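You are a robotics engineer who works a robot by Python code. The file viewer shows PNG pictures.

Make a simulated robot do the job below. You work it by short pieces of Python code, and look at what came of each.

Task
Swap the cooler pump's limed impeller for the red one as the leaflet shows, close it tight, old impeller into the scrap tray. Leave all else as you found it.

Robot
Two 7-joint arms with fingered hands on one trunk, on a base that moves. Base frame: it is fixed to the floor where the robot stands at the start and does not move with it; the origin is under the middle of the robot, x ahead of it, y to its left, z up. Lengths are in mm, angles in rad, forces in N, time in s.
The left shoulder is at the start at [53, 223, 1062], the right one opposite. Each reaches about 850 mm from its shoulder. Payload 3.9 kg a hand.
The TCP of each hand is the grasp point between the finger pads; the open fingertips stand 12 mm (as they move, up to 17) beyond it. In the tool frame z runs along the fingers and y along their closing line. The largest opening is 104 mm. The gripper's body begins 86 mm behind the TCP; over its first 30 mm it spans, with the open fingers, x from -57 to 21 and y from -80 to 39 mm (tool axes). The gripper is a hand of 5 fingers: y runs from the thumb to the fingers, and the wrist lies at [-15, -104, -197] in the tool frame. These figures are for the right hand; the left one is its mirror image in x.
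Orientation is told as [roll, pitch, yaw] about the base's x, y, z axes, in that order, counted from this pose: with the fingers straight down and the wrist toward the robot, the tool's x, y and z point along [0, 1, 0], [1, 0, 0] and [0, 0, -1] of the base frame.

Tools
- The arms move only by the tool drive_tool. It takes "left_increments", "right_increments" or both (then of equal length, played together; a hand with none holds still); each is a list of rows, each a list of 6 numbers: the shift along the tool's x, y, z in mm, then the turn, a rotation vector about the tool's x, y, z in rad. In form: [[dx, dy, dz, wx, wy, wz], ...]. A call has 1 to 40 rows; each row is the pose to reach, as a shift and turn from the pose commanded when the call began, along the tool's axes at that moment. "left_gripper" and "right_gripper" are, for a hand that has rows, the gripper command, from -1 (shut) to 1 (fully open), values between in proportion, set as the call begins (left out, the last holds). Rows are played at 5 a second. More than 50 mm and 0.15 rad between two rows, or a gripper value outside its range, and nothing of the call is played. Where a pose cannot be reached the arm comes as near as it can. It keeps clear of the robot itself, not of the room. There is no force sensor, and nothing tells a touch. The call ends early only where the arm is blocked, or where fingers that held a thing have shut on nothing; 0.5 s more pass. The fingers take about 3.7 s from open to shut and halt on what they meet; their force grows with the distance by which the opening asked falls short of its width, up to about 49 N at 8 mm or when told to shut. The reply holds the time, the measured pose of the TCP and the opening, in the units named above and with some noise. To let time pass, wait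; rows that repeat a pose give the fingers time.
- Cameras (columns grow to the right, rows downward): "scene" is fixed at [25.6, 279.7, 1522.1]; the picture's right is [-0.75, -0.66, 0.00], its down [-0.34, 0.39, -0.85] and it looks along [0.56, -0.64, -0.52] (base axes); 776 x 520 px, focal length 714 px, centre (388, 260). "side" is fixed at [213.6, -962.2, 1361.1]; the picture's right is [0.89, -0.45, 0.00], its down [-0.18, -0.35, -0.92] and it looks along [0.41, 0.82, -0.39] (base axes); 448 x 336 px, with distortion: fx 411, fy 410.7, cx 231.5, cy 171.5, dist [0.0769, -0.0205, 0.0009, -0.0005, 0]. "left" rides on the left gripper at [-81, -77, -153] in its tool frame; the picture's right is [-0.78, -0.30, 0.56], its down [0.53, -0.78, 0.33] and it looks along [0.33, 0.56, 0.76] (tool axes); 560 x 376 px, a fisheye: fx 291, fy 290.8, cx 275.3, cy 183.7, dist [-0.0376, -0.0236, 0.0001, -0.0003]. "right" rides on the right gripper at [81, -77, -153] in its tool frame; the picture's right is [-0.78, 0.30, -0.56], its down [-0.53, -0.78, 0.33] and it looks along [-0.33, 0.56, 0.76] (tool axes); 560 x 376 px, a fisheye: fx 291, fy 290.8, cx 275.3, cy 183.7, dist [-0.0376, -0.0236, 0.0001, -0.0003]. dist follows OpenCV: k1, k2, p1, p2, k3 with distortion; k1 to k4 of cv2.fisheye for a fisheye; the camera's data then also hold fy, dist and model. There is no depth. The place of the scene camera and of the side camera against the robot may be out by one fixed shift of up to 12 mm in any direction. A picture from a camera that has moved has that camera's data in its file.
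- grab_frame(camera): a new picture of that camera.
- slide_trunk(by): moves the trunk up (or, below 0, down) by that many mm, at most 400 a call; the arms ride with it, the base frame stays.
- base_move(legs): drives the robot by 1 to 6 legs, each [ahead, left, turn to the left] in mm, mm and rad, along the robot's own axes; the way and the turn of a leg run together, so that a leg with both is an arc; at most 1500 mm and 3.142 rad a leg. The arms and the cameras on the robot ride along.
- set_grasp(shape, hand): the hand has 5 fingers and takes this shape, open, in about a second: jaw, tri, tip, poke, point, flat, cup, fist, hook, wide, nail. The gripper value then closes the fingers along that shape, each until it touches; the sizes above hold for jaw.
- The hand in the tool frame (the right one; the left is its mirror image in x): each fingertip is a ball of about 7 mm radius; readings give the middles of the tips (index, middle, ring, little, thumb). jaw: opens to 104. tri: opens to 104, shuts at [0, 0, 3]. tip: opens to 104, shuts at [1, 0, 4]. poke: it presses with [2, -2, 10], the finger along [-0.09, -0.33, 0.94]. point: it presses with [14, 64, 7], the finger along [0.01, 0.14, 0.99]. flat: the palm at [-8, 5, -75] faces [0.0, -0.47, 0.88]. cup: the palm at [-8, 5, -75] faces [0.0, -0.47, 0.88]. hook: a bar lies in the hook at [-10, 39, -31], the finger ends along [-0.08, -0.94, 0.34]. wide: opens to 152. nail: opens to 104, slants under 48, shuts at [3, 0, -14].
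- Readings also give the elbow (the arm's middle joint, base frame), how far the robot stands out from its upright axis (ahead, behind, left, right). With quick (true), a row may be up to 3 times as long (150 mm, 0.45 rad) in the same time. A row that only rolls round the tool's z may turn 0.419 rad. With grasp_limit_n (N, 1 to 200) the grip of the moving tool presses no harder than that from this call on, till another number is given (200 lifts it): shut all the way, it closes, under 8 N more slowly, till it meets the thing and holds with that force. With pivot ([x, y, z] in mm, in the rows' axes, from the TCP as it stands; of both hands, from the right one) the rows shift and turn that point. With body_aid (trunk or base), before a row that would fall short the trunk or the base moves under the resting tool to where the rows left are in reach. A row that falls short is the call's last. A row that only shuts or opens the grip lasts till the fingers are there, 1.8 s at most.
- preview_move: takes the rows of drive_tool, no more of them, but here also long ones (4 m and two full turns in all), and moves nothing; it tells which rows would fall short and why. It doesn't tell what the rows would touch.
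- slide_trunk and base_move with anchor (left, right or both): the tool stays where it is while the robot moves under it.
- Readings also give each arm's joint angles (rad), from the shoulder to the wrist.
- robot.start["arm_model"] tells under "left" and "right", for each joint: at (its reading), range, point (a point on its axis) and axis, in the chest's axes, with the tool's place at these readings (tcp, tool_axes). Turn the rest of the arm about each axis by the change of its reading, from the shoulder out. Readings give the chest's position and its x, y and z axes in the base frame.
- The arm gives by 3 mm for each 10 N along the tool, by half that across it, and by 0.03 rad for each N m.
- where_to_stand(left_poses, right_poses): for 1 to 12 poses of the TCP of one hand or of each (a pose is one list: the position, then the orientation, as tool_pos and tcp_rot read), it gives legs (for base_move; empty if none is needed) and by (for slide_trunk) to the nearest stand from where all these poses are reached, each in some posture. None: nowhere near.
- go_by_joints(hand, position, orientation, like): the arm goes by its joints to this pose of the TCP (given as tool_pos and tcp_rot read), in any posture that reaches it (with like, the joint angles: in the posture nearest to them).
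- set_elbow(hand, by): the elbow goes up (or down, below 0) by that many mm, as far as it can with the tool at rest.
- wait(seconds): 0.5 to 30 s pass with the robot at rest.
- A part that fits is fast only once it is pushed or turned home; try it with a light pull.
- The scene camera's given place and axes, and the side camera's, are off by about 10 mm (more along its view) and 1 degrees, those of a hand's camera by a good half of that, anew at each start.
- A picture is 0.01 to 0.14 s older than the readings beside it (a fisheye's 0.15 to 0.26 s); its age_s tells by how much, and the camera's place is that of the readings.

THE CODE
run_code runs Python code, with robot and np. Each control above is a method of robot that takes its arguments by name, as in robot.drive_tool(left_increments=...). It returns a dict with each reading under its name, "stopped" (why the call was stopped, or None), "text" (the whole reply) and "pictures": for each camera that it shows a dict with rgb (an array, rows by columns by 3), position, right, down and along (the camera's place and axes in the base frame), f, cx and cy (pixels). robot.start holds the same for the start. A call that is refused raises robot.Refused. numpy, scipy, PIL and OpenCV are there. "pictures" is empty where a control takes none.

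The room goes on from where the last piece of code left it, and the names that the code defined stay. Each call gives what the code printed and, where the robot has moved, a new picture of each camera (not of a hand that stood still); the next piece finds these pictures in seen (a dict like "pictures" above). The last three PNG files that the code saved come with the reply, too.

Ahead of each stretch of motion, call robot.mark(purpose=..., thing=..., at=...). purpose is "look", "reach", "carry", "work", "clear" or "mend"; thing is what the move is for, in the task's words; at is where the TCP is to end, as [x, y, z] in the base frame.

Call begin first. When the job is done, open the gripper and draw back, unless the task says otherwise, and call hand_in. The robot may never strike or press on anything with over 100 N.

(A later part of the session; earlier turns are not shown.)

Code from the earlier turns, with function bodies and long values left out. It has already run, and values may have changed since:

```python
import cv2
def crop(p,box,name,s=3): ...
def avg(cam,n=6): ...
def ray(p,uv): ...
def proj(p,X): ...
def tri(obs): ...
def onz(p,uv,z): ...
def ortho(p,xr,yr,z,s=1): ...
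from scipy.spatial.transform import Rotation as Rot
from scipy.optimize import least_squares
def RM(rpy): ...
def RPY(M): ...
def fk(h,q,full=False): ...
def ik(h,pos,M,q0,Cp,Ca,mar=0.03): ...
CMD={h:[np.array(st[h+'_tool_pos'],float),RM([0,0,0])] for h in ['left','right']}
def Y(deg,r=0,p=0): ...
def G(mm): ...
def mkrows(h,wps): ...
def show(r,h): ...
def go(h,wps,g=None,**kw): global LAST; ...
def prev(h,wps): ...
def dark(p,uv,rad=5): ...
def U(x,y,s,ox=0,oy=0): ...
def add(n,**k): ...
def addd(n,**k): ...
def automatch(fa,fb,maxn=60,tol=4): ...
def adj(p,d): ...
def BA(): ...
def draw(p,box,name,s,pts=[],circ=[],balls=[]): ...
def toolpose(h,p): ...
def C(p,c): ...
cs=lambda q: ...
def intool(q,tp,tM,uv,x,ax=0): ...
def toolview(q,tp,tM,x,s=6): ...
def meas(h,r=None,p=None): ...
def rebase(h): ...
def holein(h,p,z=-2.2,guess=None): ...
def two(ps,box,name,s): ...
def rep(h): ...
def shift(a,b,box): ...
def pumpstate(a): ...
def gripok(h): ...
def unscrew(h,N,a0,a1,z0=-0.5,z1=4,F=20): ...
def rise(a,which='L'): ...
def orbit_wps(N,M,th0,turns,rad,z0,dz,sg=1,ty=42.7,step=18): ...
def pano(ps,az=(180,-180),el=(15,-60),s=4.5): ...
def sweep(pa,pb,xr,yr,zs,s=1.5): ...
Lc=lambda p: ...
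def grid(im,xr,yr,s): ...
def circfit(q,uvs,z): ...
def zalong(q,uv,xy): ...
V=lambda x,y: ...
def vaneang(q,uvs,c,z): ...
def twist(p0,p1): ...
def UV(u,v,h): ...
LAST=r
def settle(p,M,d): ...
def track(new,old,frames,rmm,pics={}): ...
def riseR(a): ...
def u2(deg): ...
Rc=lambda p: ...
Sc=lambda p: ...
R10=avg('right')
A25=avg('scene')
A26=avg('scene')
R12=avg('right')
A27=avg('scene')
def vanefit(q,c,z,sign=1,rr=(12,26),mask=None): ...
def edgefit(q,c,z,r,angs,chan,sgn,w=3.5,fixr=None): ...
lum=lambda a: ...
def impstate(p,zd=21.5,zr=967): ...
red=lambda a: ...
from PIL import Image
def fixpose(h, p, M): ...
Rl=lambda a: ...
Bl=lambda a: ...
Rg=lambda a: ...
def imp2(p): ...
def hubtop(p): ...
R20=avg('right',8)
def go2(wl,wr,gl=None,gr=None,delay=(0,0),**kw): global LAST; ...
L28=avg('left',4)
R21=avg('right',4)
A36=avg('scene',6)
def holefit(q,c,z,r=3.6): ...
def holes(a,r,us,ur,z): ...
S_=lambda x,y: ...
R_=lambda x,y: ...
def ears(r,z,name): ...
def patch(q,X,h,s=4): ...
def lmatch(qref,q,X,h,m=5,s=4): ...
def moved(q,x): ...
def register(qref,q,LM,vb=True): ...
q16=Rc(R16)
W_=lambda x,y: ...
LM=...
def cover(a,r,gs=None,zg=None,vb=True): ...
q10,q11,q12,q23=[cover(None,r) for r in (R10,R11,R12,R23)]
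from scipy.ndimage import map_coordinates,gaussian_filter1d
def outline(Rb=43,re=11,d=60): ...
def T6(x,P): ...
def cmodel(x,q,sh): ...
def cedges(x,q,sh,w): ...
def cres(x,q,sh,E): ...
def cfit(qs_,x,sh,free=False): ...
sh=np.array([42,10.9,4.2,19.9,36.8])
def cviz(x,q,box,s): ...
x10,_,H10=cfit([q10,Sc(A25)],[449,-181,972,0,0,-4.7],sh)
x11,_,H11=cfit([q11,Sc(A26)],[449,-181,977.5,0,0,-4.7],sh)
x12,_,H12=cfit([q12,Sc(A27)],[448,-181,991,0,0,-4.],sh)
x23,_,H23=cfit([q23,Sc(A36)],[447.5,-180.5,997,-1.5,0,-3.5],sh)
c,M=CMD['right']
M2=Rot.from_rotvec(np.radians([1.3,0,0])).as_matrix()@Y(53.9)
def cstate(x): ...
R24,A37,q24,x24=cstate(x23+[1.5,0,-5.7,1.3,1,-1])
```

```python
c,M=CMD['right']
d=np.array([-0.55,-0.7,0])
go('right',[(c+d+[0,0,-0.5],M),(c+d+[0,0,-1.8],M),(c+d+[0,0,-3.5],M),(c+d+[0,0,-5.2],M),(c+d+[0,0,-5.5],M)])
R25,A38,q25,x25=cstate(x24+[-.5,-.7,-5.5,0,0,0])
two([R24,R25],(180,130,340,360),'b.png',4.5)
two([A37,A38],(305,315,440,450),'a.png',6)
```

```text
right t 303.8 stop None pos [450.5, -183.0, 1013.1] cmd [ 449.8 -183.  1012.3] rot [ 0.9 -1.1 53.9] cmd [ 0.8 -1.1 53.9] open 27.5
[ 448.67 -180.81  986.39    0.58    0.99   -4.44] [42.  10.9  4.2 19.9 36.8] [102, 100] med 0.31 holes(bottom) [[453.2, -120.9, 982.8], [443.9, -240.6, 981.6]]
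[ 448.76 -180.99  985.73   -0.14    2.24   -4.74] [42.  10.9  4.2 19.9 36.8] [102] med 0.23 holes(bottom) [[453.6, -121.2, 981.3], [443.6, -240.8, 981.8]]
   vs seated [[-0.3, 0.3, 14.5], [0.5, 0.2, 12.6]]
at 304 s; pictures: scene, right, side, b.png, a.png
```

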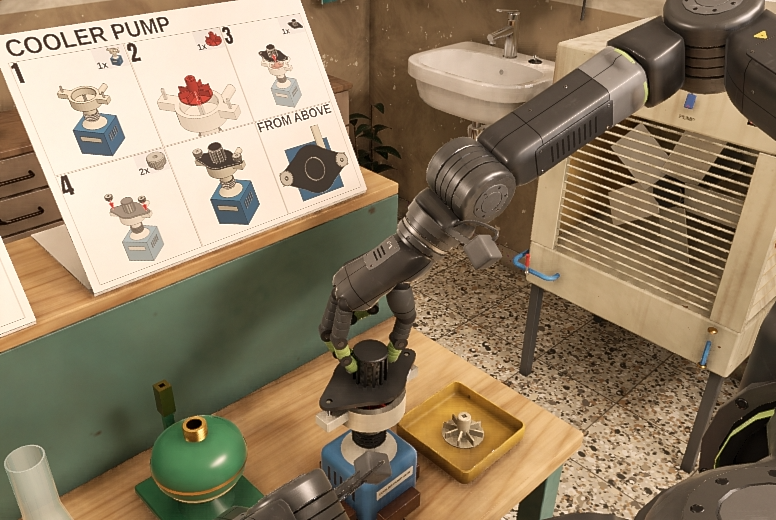

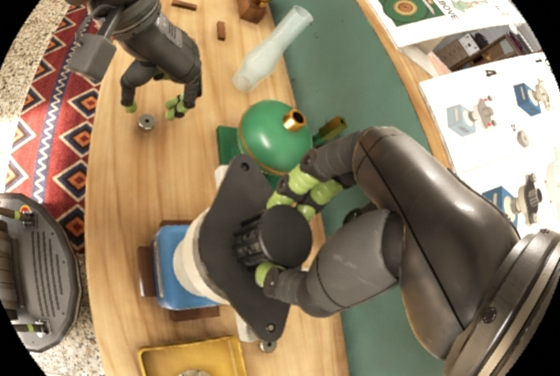

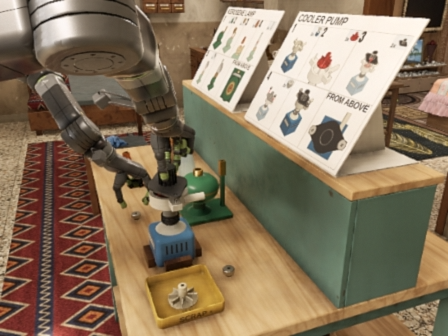

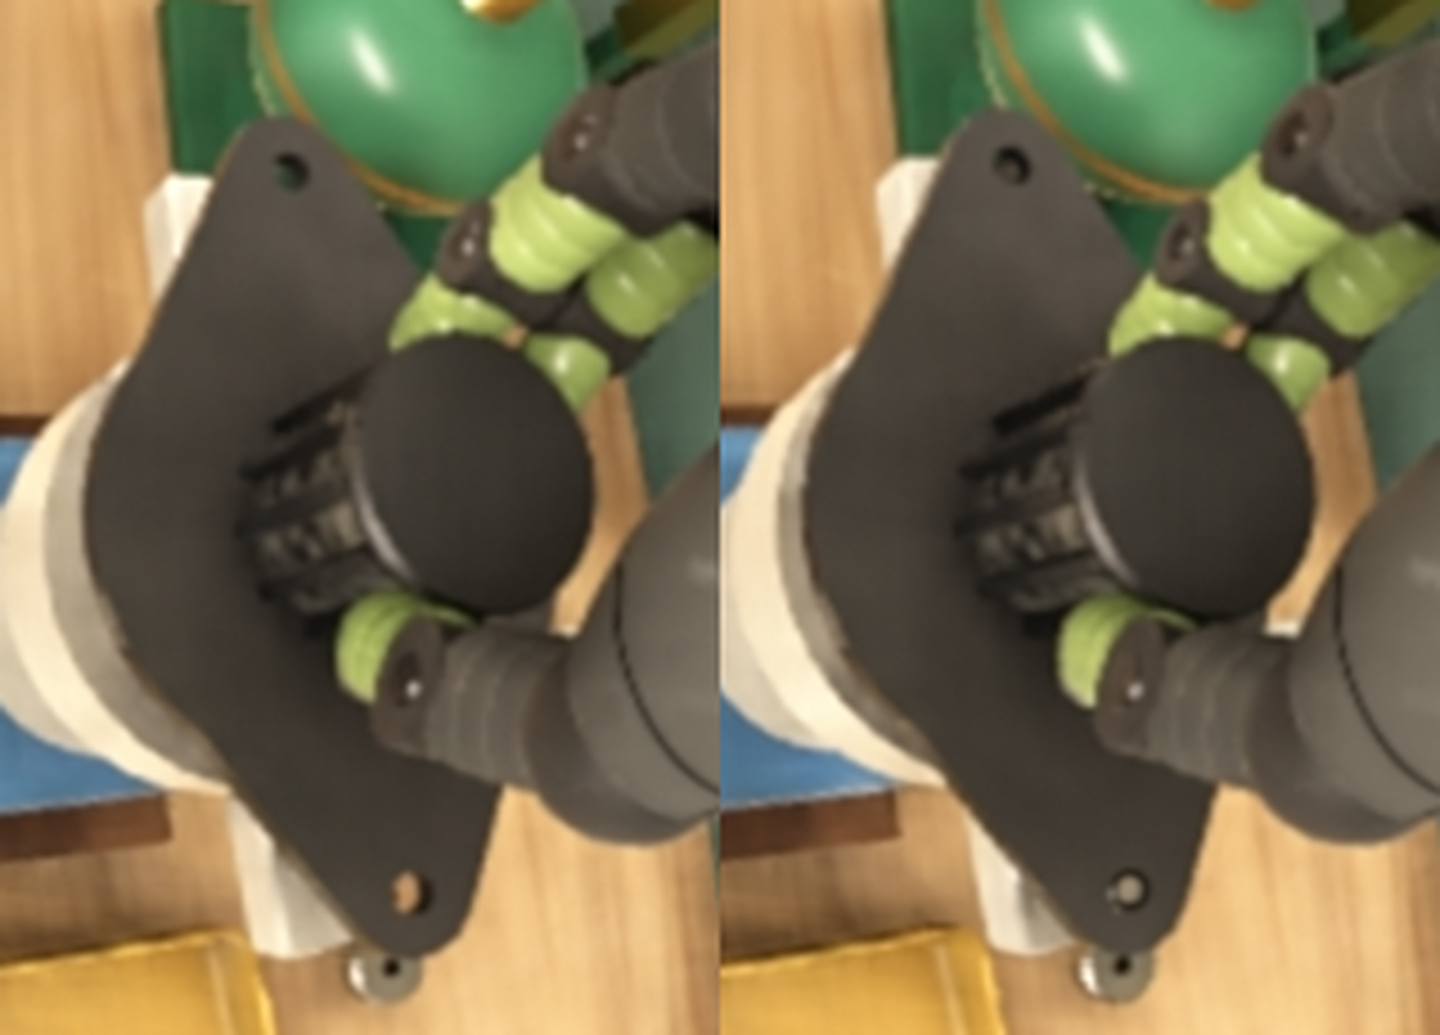

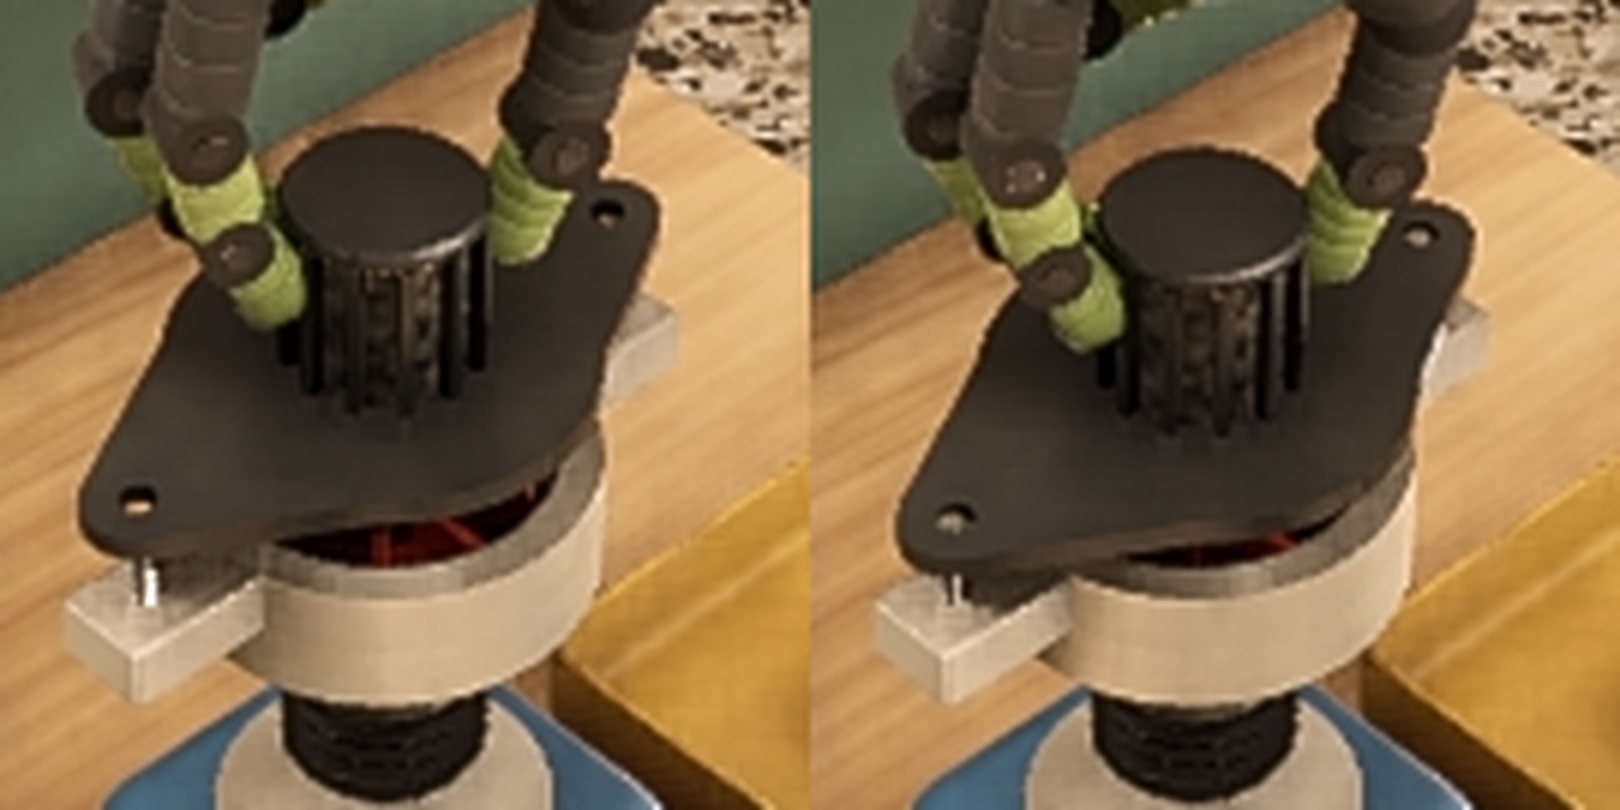

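```python
c,M=CMD['right'];M2=Rot.from_rotvec(np.radians([0.9,0,0])).as_matrix()@Y(53.9)
robot.mark(purpose='work',thing='pump cover: press home',at=[450,-183,999])
go('right',[(c+[0,0,-3.5],M2),(c+[0,0,-7.5],M2),(c+[0,0,-11],M2),(c+[0,0,-14],M2),(c+[0,0,-16.5],M2),(c+[0,0,-17.5],M2),(c+[0,0,-17.7],M2)])
R26,A39,q26,x26=cstate(x10)
two([R10,R26],(180,130,340,360),'b.png',4.5)
two([A25,A39],(305,315,440,450),'a.png',6)
```

```text
right t 305.3 stop None pos [450.4, -182.8, 998.9] cmd [ 449.8 -183.   994.6] rot [ 0.5 -0.7 53.9] cmd [ 0.5 -0.7 53.9] open 27.6
[ 448.95 -180.28  972.46   -0.14    0.5    -4.05] [42.  10.9  4.2 19.9 36.8] [103, 118] med 0.28 holes(bottom) [[453.2, -120.4, 968.1], [444.7, -240.1, 968.4]]
[ 449.07 -180.52  971.59   -1.45    2.52   -4.54] [42.  10.9  4.2 19.9 36.8] [104] med 0.23 holes(bottom) [[453.6, -120.8, 965.8], [444.2, -240.4, 969.0]]
   vs seated [[-0.4, 0.8, -0.2], [1.2, 0.7, -0.6]]
at 305 s; pictures: scene, right, side, b.png, a.png
```

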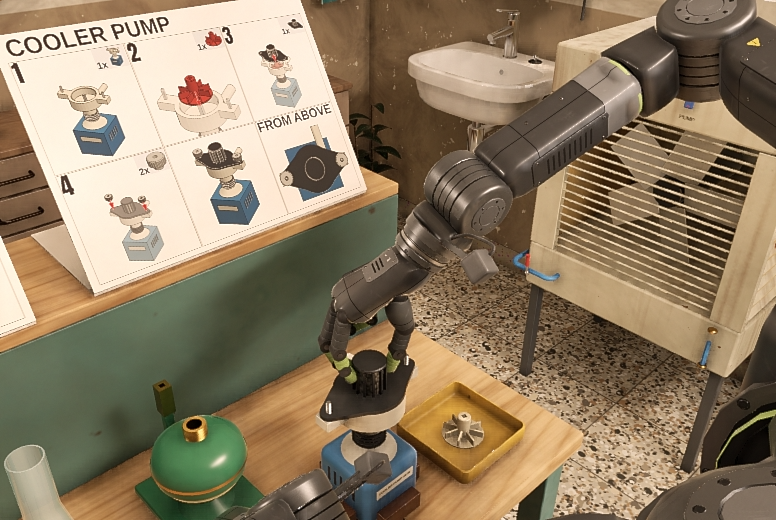

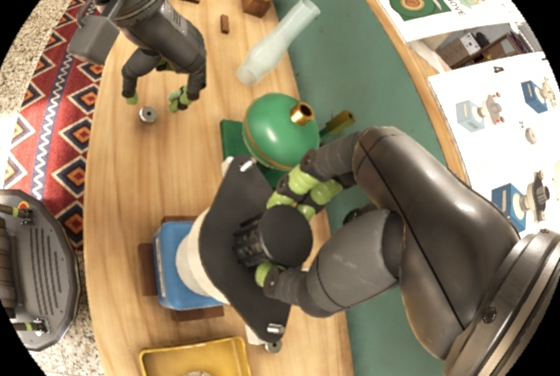

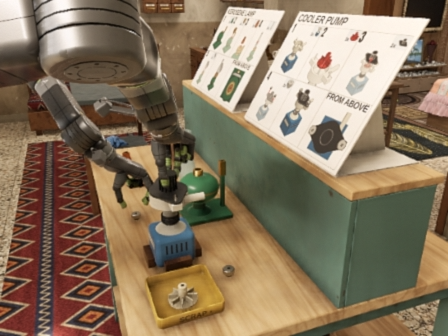

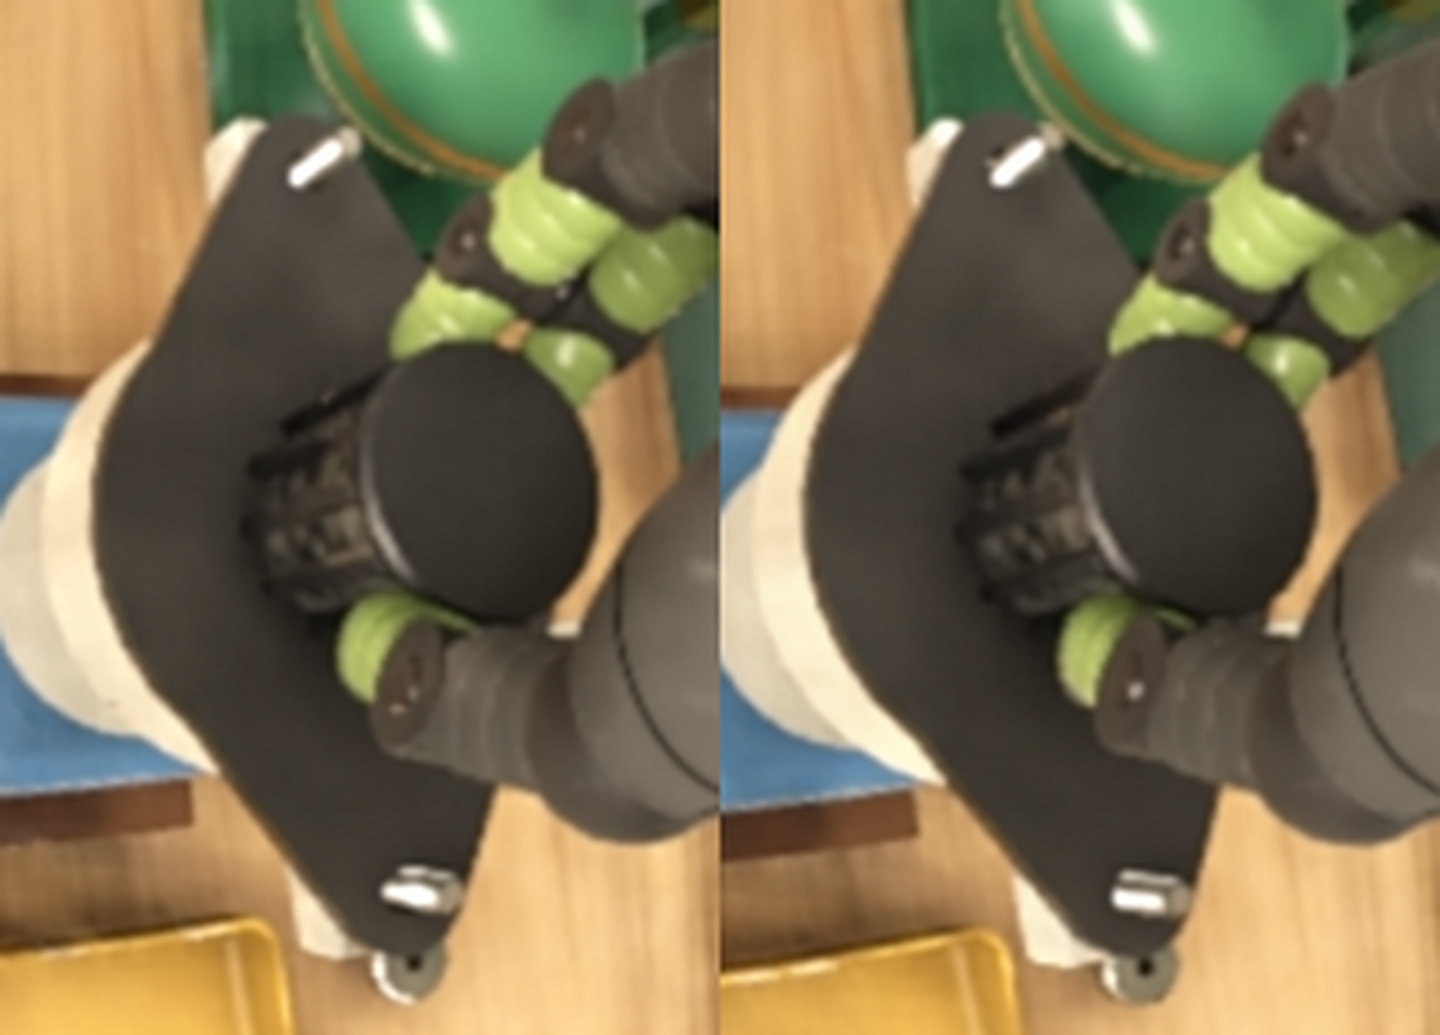

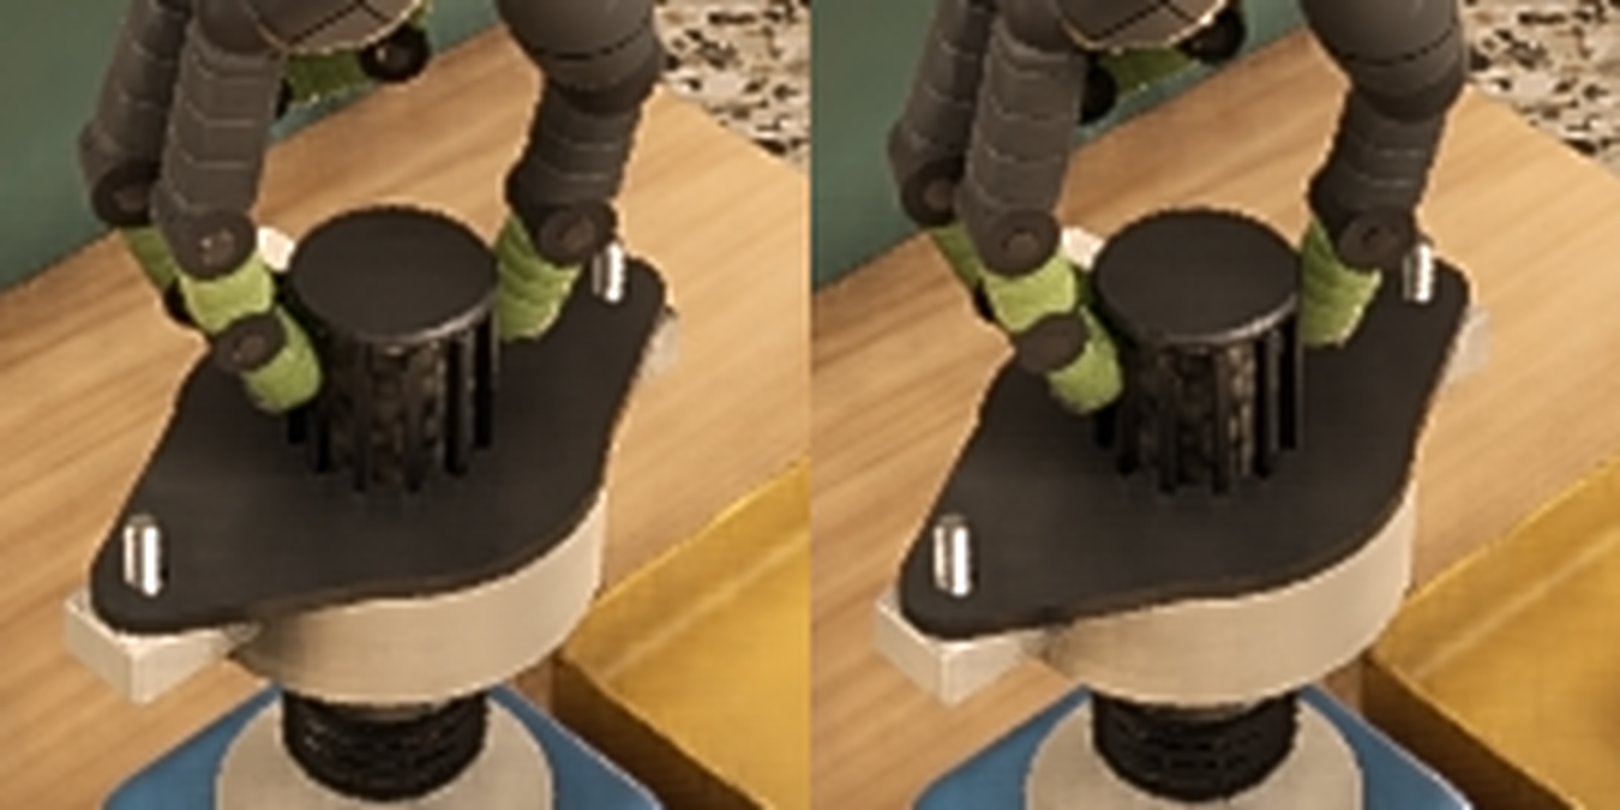

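```python
for p_,g in ((R20,(174,165)),(R21,(180,110))):
    uv=dark(p_,g,4);print(np.round(uv,1),onz(Rc(p_),uv,817.3).round(1))
uv=dark(L28,(305,254),5);print(onz(Lc(L28),uv,817.3).round(1),toolpose('left',L28)[0].round(1),LAST['left_tool_pos'])
c,M=CMD['right'];n0=np.array([449.9,-182.9,999])
robot.mark(purpose='clear',thing='pump cover',at=[452,-186,1035])
go('right',[(n0,M)]*5,g=G(54))
go('right',[(n0+[0,0,10],M),(n0+[0,-1,26],M),(n0+[6,-14,37],Y(54))])
robot.mark(purpose='reach',thing='knurled nuts',at=[532,-305,814])
wr=[([490,-255,1030],Y(55),38),([522,-297,990],Y(55),36),([533,-305,930],Y(55),36),([532.5,-305,860],Y(55),36),([532.3,-305,832],Y(55))]+settle([532.3,-305,814.6],Y(55),[0,0,-1])
wl=[([420.6,25.8,832],Y(0),10)]+settle([420.6,25.8,812.8],Y(0),[0,0,-1])
go2(wl,wr,gl=G(38),gr=G(38),delay=(7,0))
L29=rep('left');R27=rep('right');A40=avg('scene',6)
two([L29,R27],(220,170,340,310),'a.png',6)
```

```text
[173.5 164.8] [ 532.1 -303.1  817.3]
[180.1 109.9] [ 534.2 -302.5  817.3]
[419.4  23.7 817.3] [419.9  25.5 848.8] [417.3, 26.3, 850.7]
right t 306.8 stop None pos [450.2, -182.2, 999.3] cmd [ 449.9 -182.9  999. ] rot [ 0.6 -0.6 53.9] cmd [ 0.5 -0.7 53.9] open 53.4
right t 307.9 stop None pos [456.4, -197.0, 1036.6] cmd [ 455.9 -196.9 1036. ] rot [ 0.1 -0.1 53.9] cmd [ 0.  0. 54.] open 53.7
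left t 311.3 stop None pos [419.0, 26.0, 812.3] cmd [420.6  25.8 812.8] rot [ 0.   0.  -0.2] cmd [0. 0. 0.] open 35.8
right t 311.3 stop None pos [532.3, -302.5, 813.7] cmd [ 532.3 -305.   814.6] rot [ 0.   0.  54.6] cmd [ 0.  0. 55.] open 37.9
   tips [[-9.1, 26.1, 4.2], [8.7, 26.1, 3.9], [-0.5, -26.2, 3.4]] [420.   26.  812.4] (array([273.2, 245.9]), array([ 1.3,  0.8, -2.2]))
   tips [[8.0, 25.3, 4.1], [-8.5, 26.7, 3.1], [0.1, -27.0, 2.8]] [ 532.9 -302.4  813.7] (array([284.5, 238.1]), array([-1. ,  0.8, -2.2]))
at 311 s; pictures: scene, right, left, side, a.png
```

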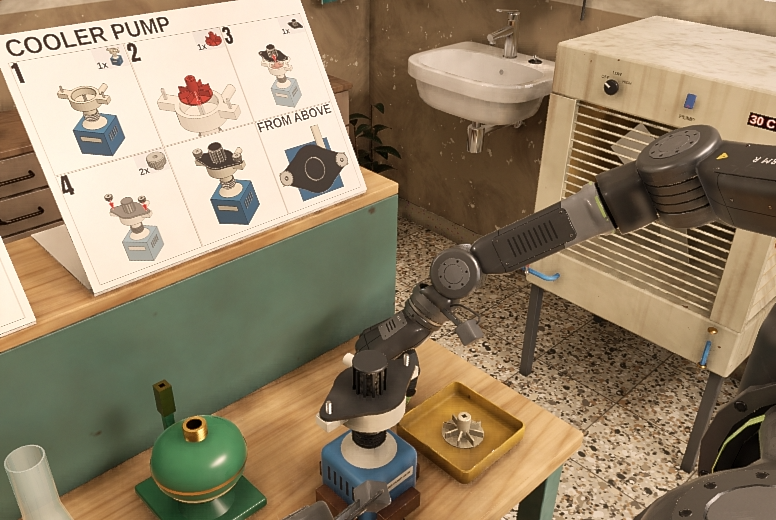

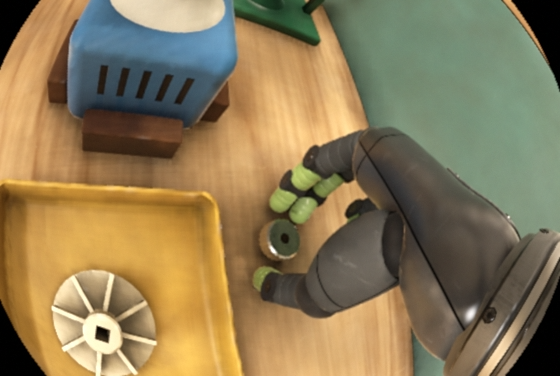

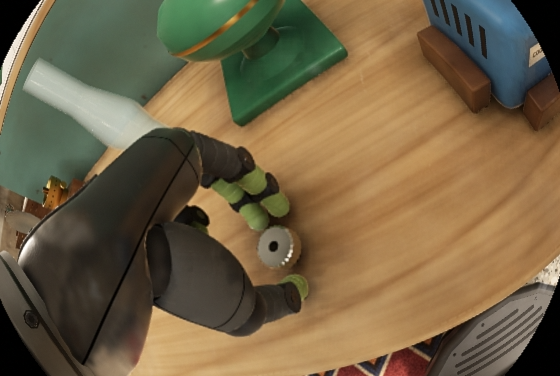

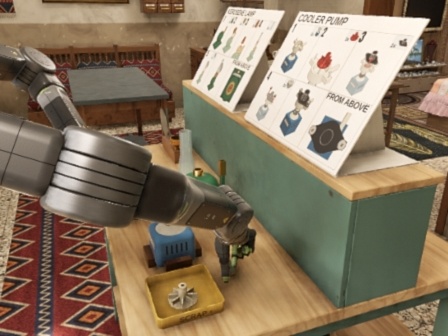

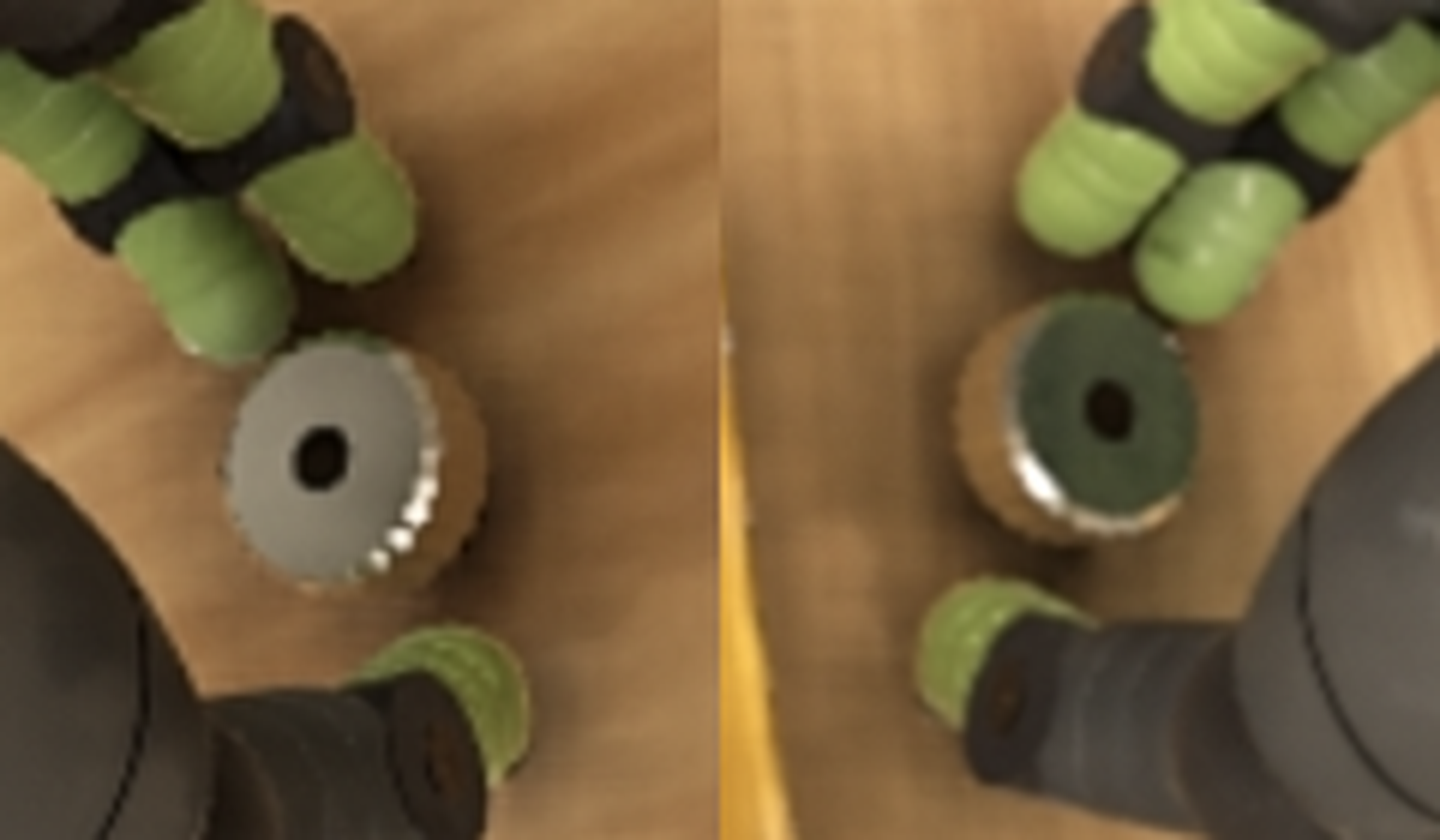

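```python
cl,Ml=CMD['left'];cr,Mr=CMD['right']
go2([(cl+[0,0,1.6],Ml)]*6,[(cr+[0,0,0.6],Mr)]*6,gl=G(14),gr=G(14),grasp_limit_n=15)
L30=rep('left');R28=rep('right')
two([L30,R28],(220,170,340,310),'a.png',6)
```

```text
left t 312.9 stop None pos [417.4, 25.1, 814.3] cmd [420.6  25.8 814.4] rot [ 0.   0.  -0.2] cmd [0. 0. 0.] open 20.4
right t 312.9 stop None pos [532.9, -303.5, 816.3] cmd [ 532.3 -305.   815.2] rot [ 0.   0.  54.6] cmd [ 0.  0. 55.] open 19.7
   tips [[-9.2, 15.0, 2.9], [8.6, 17.4, 4.2], [-1.2, -15.4, 1.6]] [417.9  24.7 814.1] (array([271.6, 244.6]), array([ 2.1,  2.1, -2.2]))
   tips [[8.4, 16.0, 3.2], [-8.7, 17.7, 3.7], [0.4, -15.8, 3.1]] [ 532.3 -303.3  815.8] (array([284.1, 237.2]), array([-0.5,  1.3, -2.2]))
at 313 s; pictures: scene, right, left, side, a.png
```

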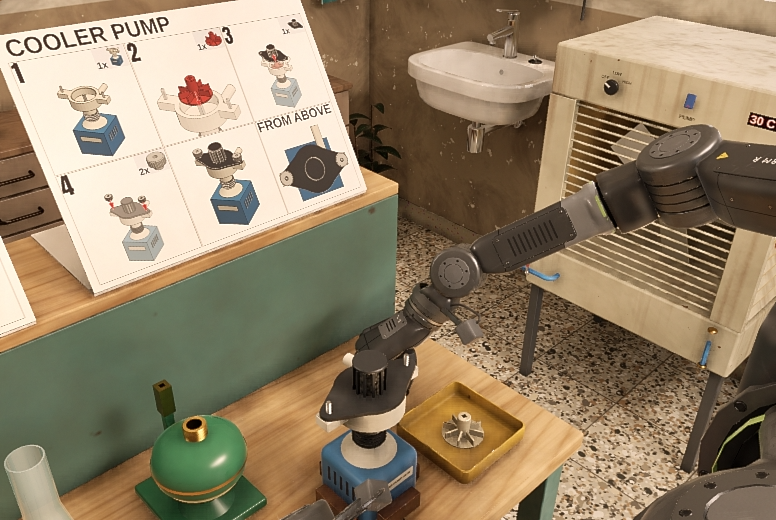

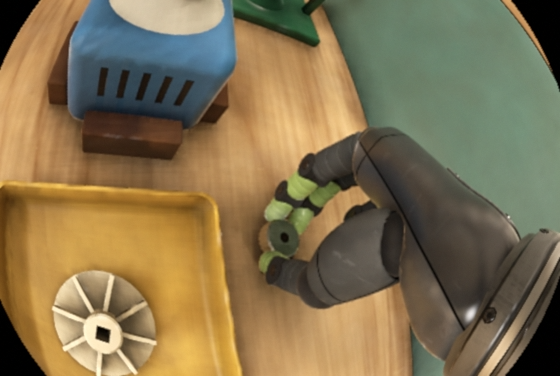

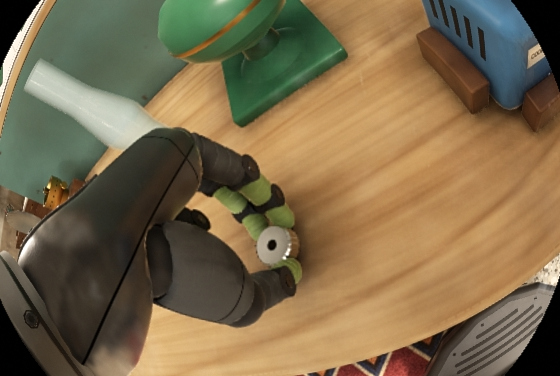

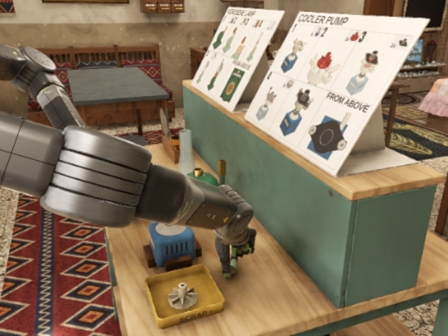

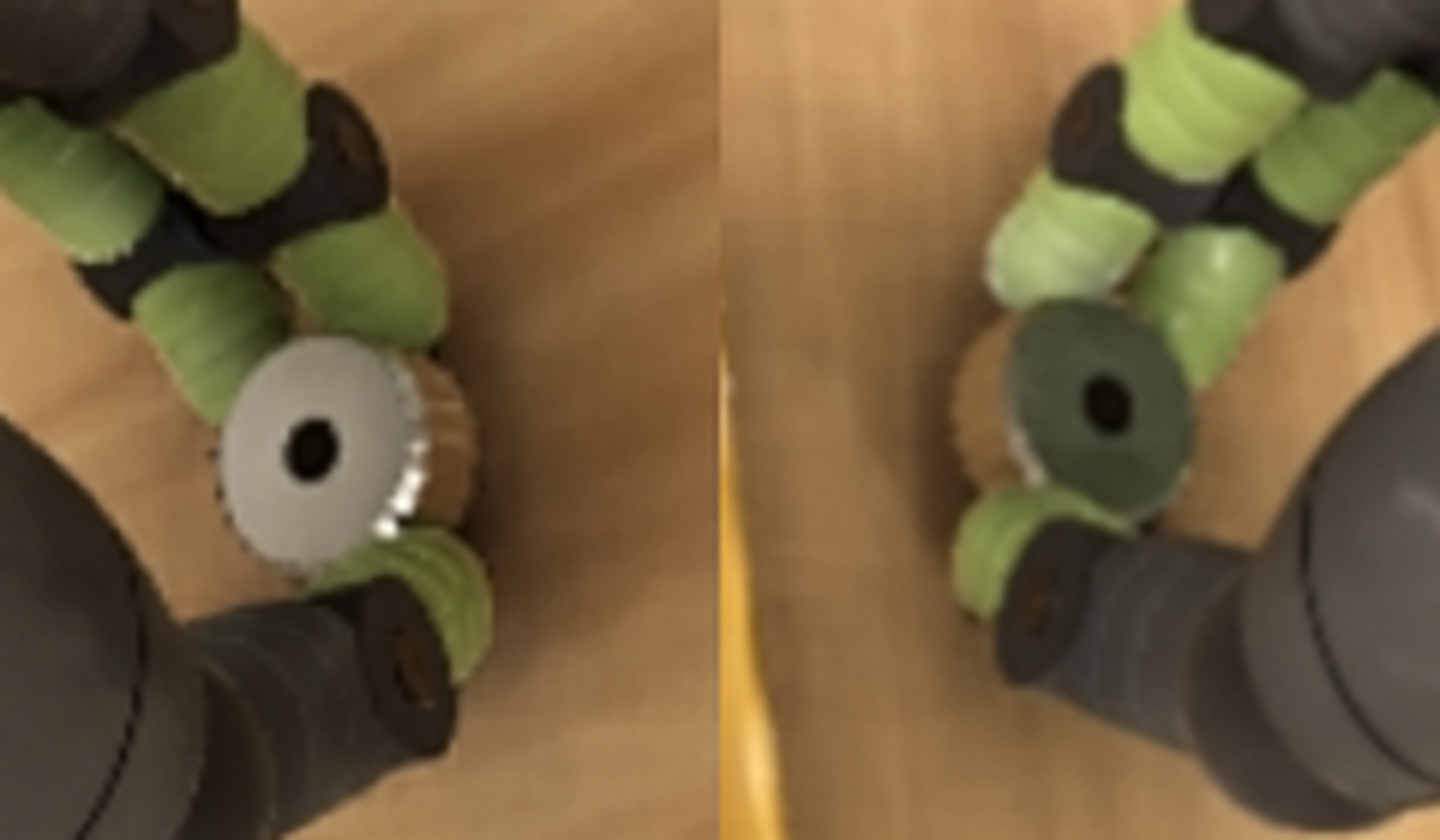

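```python
c,M=CMD['right']
robot.mark(purpose='carry',thing='right knurled nut',at=[443,-241,1004])
T=np.array([442.8,-241.6,1004])
w=[(c+[0,0,10],M),(c+[0,0,40],M),([530,-305,930],M,38),([515,-298,985],Y(52),32),([485,-275,1012],Y(47),48),([455,-251,1016],Y(42),42),([444,-242.5,1012],Y(40))]+settle(T,Y(40),[0,0,-1])
go('right',w)
R29=rep('right');A41=avg('scene',8)
crop(R29,(220,170,340,310),'a.png',7);two([A40,A41],(380,315,440,385),'b.png',12)
```

```text
right t 316.4 stop None pos [441.9, -241.9, 1003.2] cmd [ 442.8 -241.6 1004. ] rot [-0.1  0.1 39.7] cmd [ 0.  0. 40.] open 18.4
   tips [[8.4, 16.0, 3.2], [-8.6, 16.3, 3.4], [0.9, -16.3, 3.3]] [ 442.2 -241.6 1003. ] (array([284. , 236.4]), array([-0.3,  1.7, -2.2]))
at 316 s; pictures: scene, right, side, a.png, b.png
```

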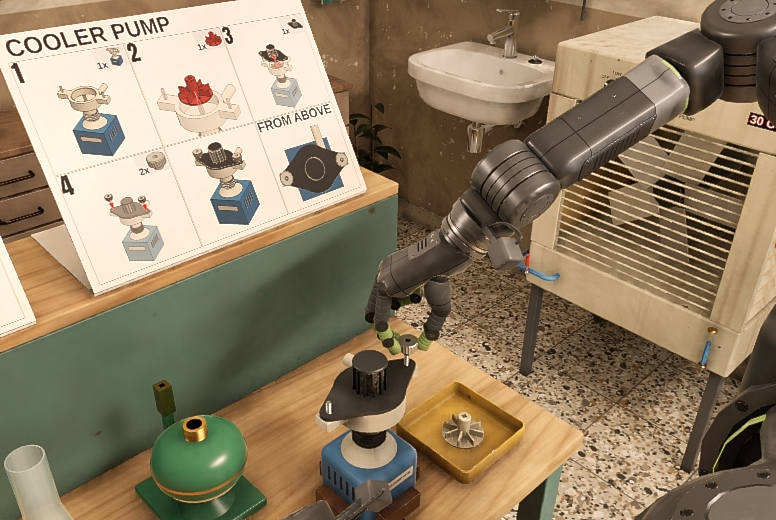

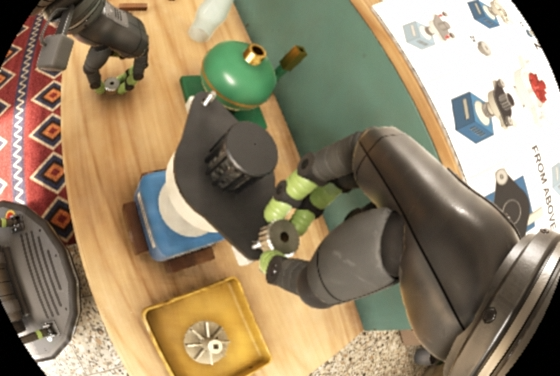

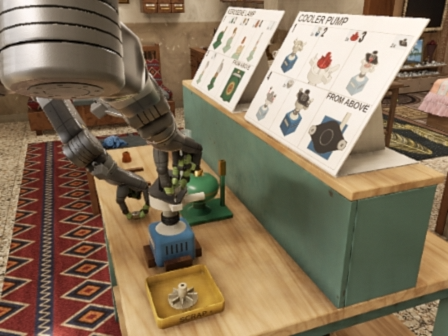

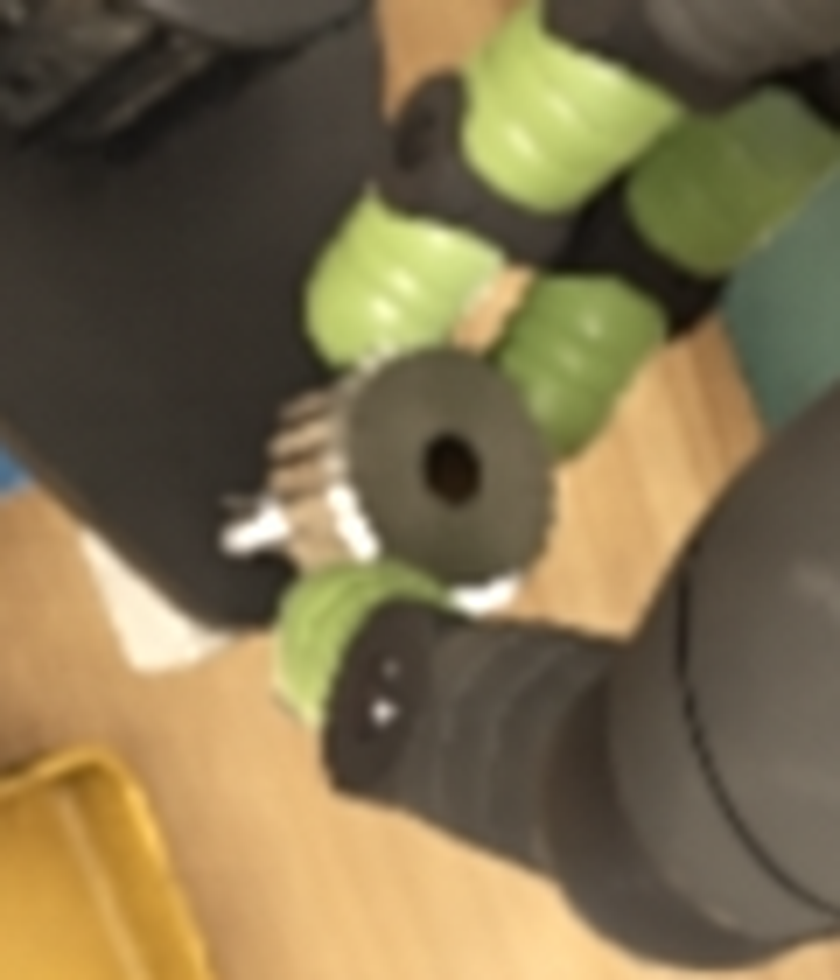

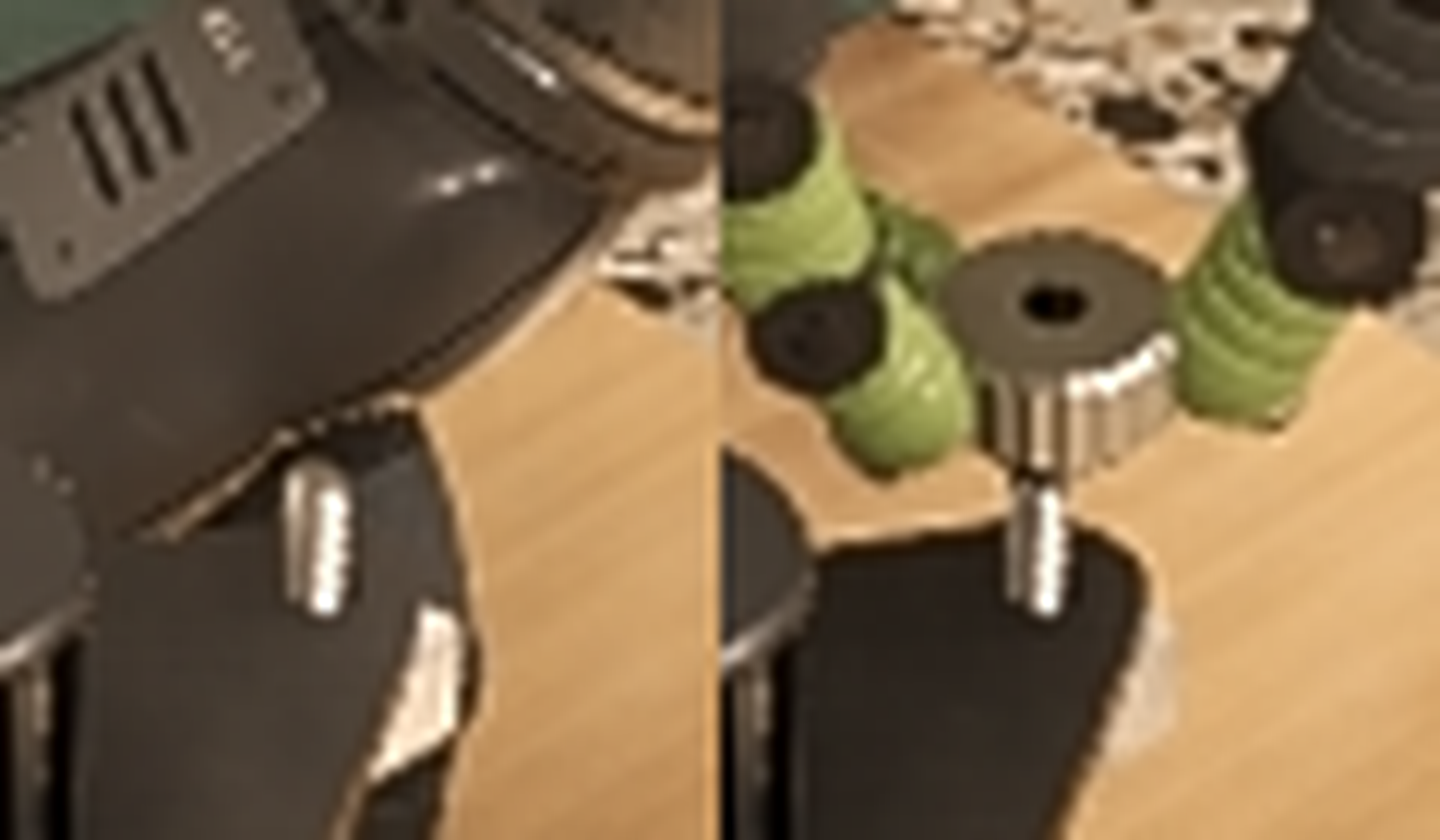

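```python
for n in ('R5','R6','R7','R8','R9'):
    tp,tM=toolpose('right',globals()[n]);print(n,tp.round(1),np.degrees(np.arctan2(tM[1,1],tM[0,1])).round())
for n in ('sc','A22','A23','A24'):
    a=globals()[n];print(n,np.round(dark(a,(406.6,350),4),2),'knob',shift(A41,a,(354,358,388,392)),'housing',shift(A41,a,(350,420,405,440)))
LM2=LM[:7]+[LM[8],LM[9],LM[11]]
def nutR(r,a,gs,vb=True):
    q=register(q16,Rc(r),LM2,vb);us=dark(a,gs,4);ur=holein('right',r)[0]
    X,e=tri([(Sc(a),us),(q,ur)]);print('nut top',X,e,np.round(us,2));return q,X
q29,X=nutR(R29,A41,(407.2,339.8))
xx,_,H=cfit([q29,Sc(A41)],x10,sh)
print('right cam only',[onz(q29,holein('right',R29)[0],z).round(1) for z in (1004,1005,1006)],'tcp z (reg)',q29['position'][2]-Rc(R29)['position'][2]+toolpose('right',R29)[0][2])
print('scene only',[onz(Sc(A41),dark(A41,(407.2,339.8),4),z).round(1) for z in (1004,1005,1006)])
Image.fromarray(np.hstack([ortho(q29,(424,474),(-265,-215),z,12) for z in (971.5,1005.3)]+[ortho(q26,(424,474),(-265,-215),971.5,12)])).save('a.png')
sd_=avg('side',10);crop(sd_,(155,170,205,215),'b.png',16)
```

```text
R5 [ 347.1 -562.1 1362.7] -3.0
R6 [ 421.5 -328.5 1129.9] -12.0
R7 [ 442.3 -240.6 1043.9] -55.0
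R8 [ 529.4 -305.2  813.7] 55.0
R9 [ 448.2 -180.1 1038.8] 55.0
sc [406.66 351.48] knob (-0.8, -0.8, 0.92) housing (-0.2, -0.2, 0.98)
A22 [406.57 352.02] knob (-0.8, -0.4, 0.94) housing (-0.2, 0.2, 0.99)
A23 [403.54 350.21] knob (0.0, -0.4, 0.94) housing (0.0, 0.0, 0.98)
A24 [405.66 355.61] knob (0.0, -0.2, 0.95) housing (0.0, -0.2, 0.98)
  skip [419.  26. 817.] 0.62
  skip [ 484. -278.  825.] 0.59
  reg [1.6 0.6 3.1] [-0.2  0.3  0.1] res [0.5 0.2 0.2 0.9 0.8 1.3 1.8 0.6]
nut top [ 444.1 -240.1 1007.4] [0.6, 0.6] [407.33 339.94]
[ 448.86 -180.14  972.28    0.14    0.59   -4.07] [42.  10.9  4.2 19.9 36.8] [70, 132] med 0.27 holes(bottom) [[453.1, -120.3, 968.2], [444.6, -240.0, 968.0]]
right cam only [array([ 447.4, -240.5, 1004. ]), array([ 446.7, -240.4, 1005. ]), array([ 445.9, -240.3, 1006. ])] tcp z (reg) 1005.9213429301959
scene only [array([ 446. , -243.3, 1004. ]), array([ 445.2, -242.2, 1005. ]), array([ 444.4, -241.2, 1006. ])]
at 316 s; pictures: a.png, b.png
```

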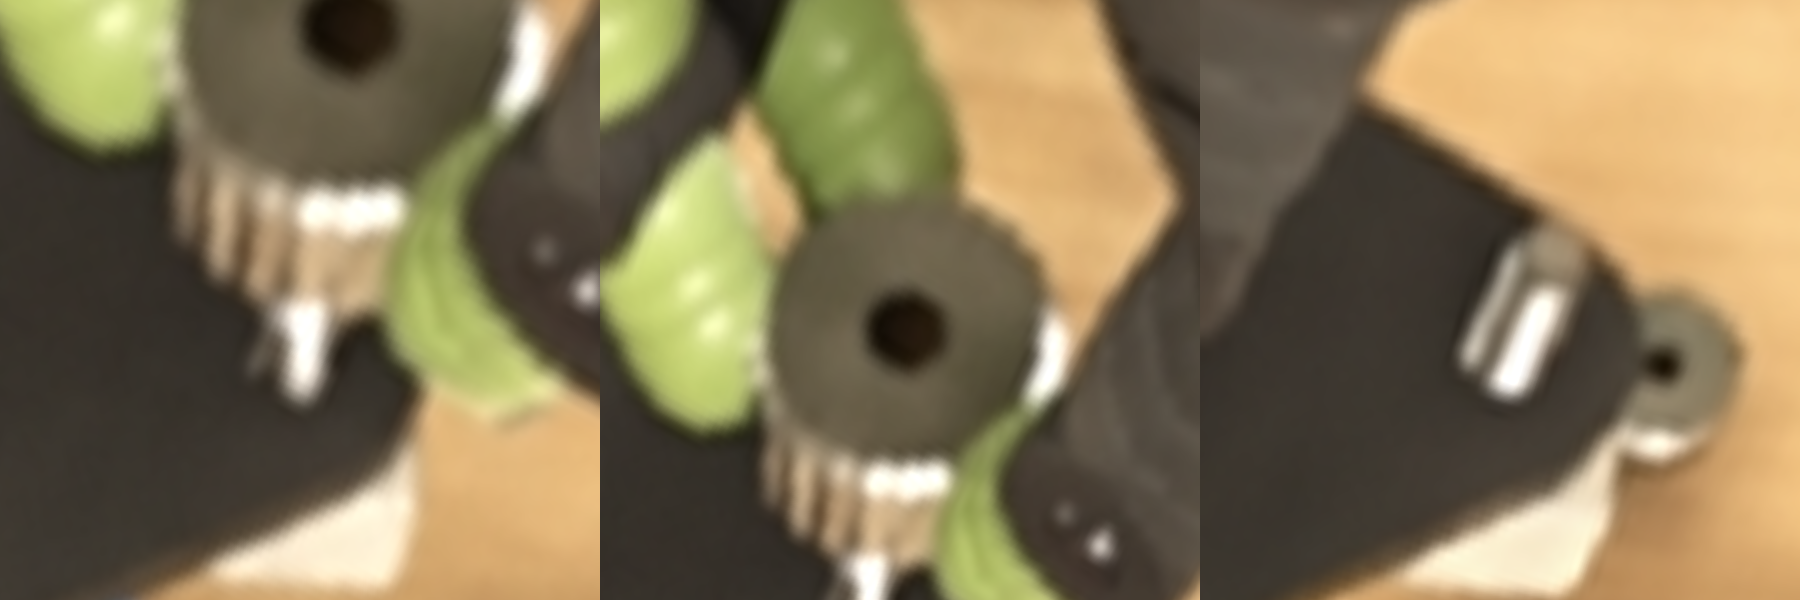

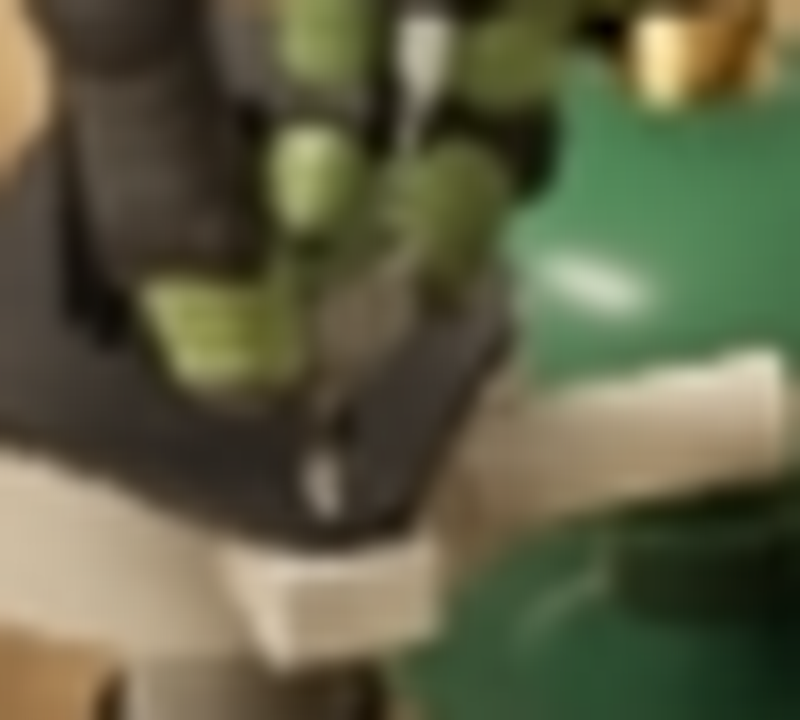

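```python
c,M=CMD['right'];d=np.array([0,0.7,0])
go('right',[(c+d+[0,0,-2],M),(c+d+[0,0,-4],M),(c+d+[0,0,-5.7],M),(c+d+[0,0,-7.4],M),(c+d+[0,0,-7.7],M)])
R30=rep('right');A42=avg('scene',8);nutR(R30,A42,(407,345))
two([R29,R30],(220,170,340,310),'a.png',6);two([A41,A42],(380,315,440,385),'b.png',12)
```

```text
right t 317.9 stop None pos [444.0, -241.7, 996.3] cmd [ 442.8 -240.9  996.3] rot [-0.1 -0.1 39.5] cmd [ 0.  0. 40.] open 18.3
   tips [[8.0, 16.6, 3.2], [-8.6, 16.3, 3.4], [0.9, -16.3, 3.3]] [ 443.7 -240.3  995.6] (array([283.5, 236.9]), array([-0. ,  1.2, -2.2]))
  skip [419.  26. 817.] 0.65
  skip [ 484. -278.  825.] 0.76
  reg [-1.7 -2.  -1.3] [ 0.14 -0.4   0.19] res [0.2 0.2 0.3 0.  1.1 1.3 2.5 0.4]
nut top [ 444.4 -239.4  997.6] [1.1, 1.1] [405.56 345.61]
at 318 s; pictures: scene, right, side, a.png, b.png
```

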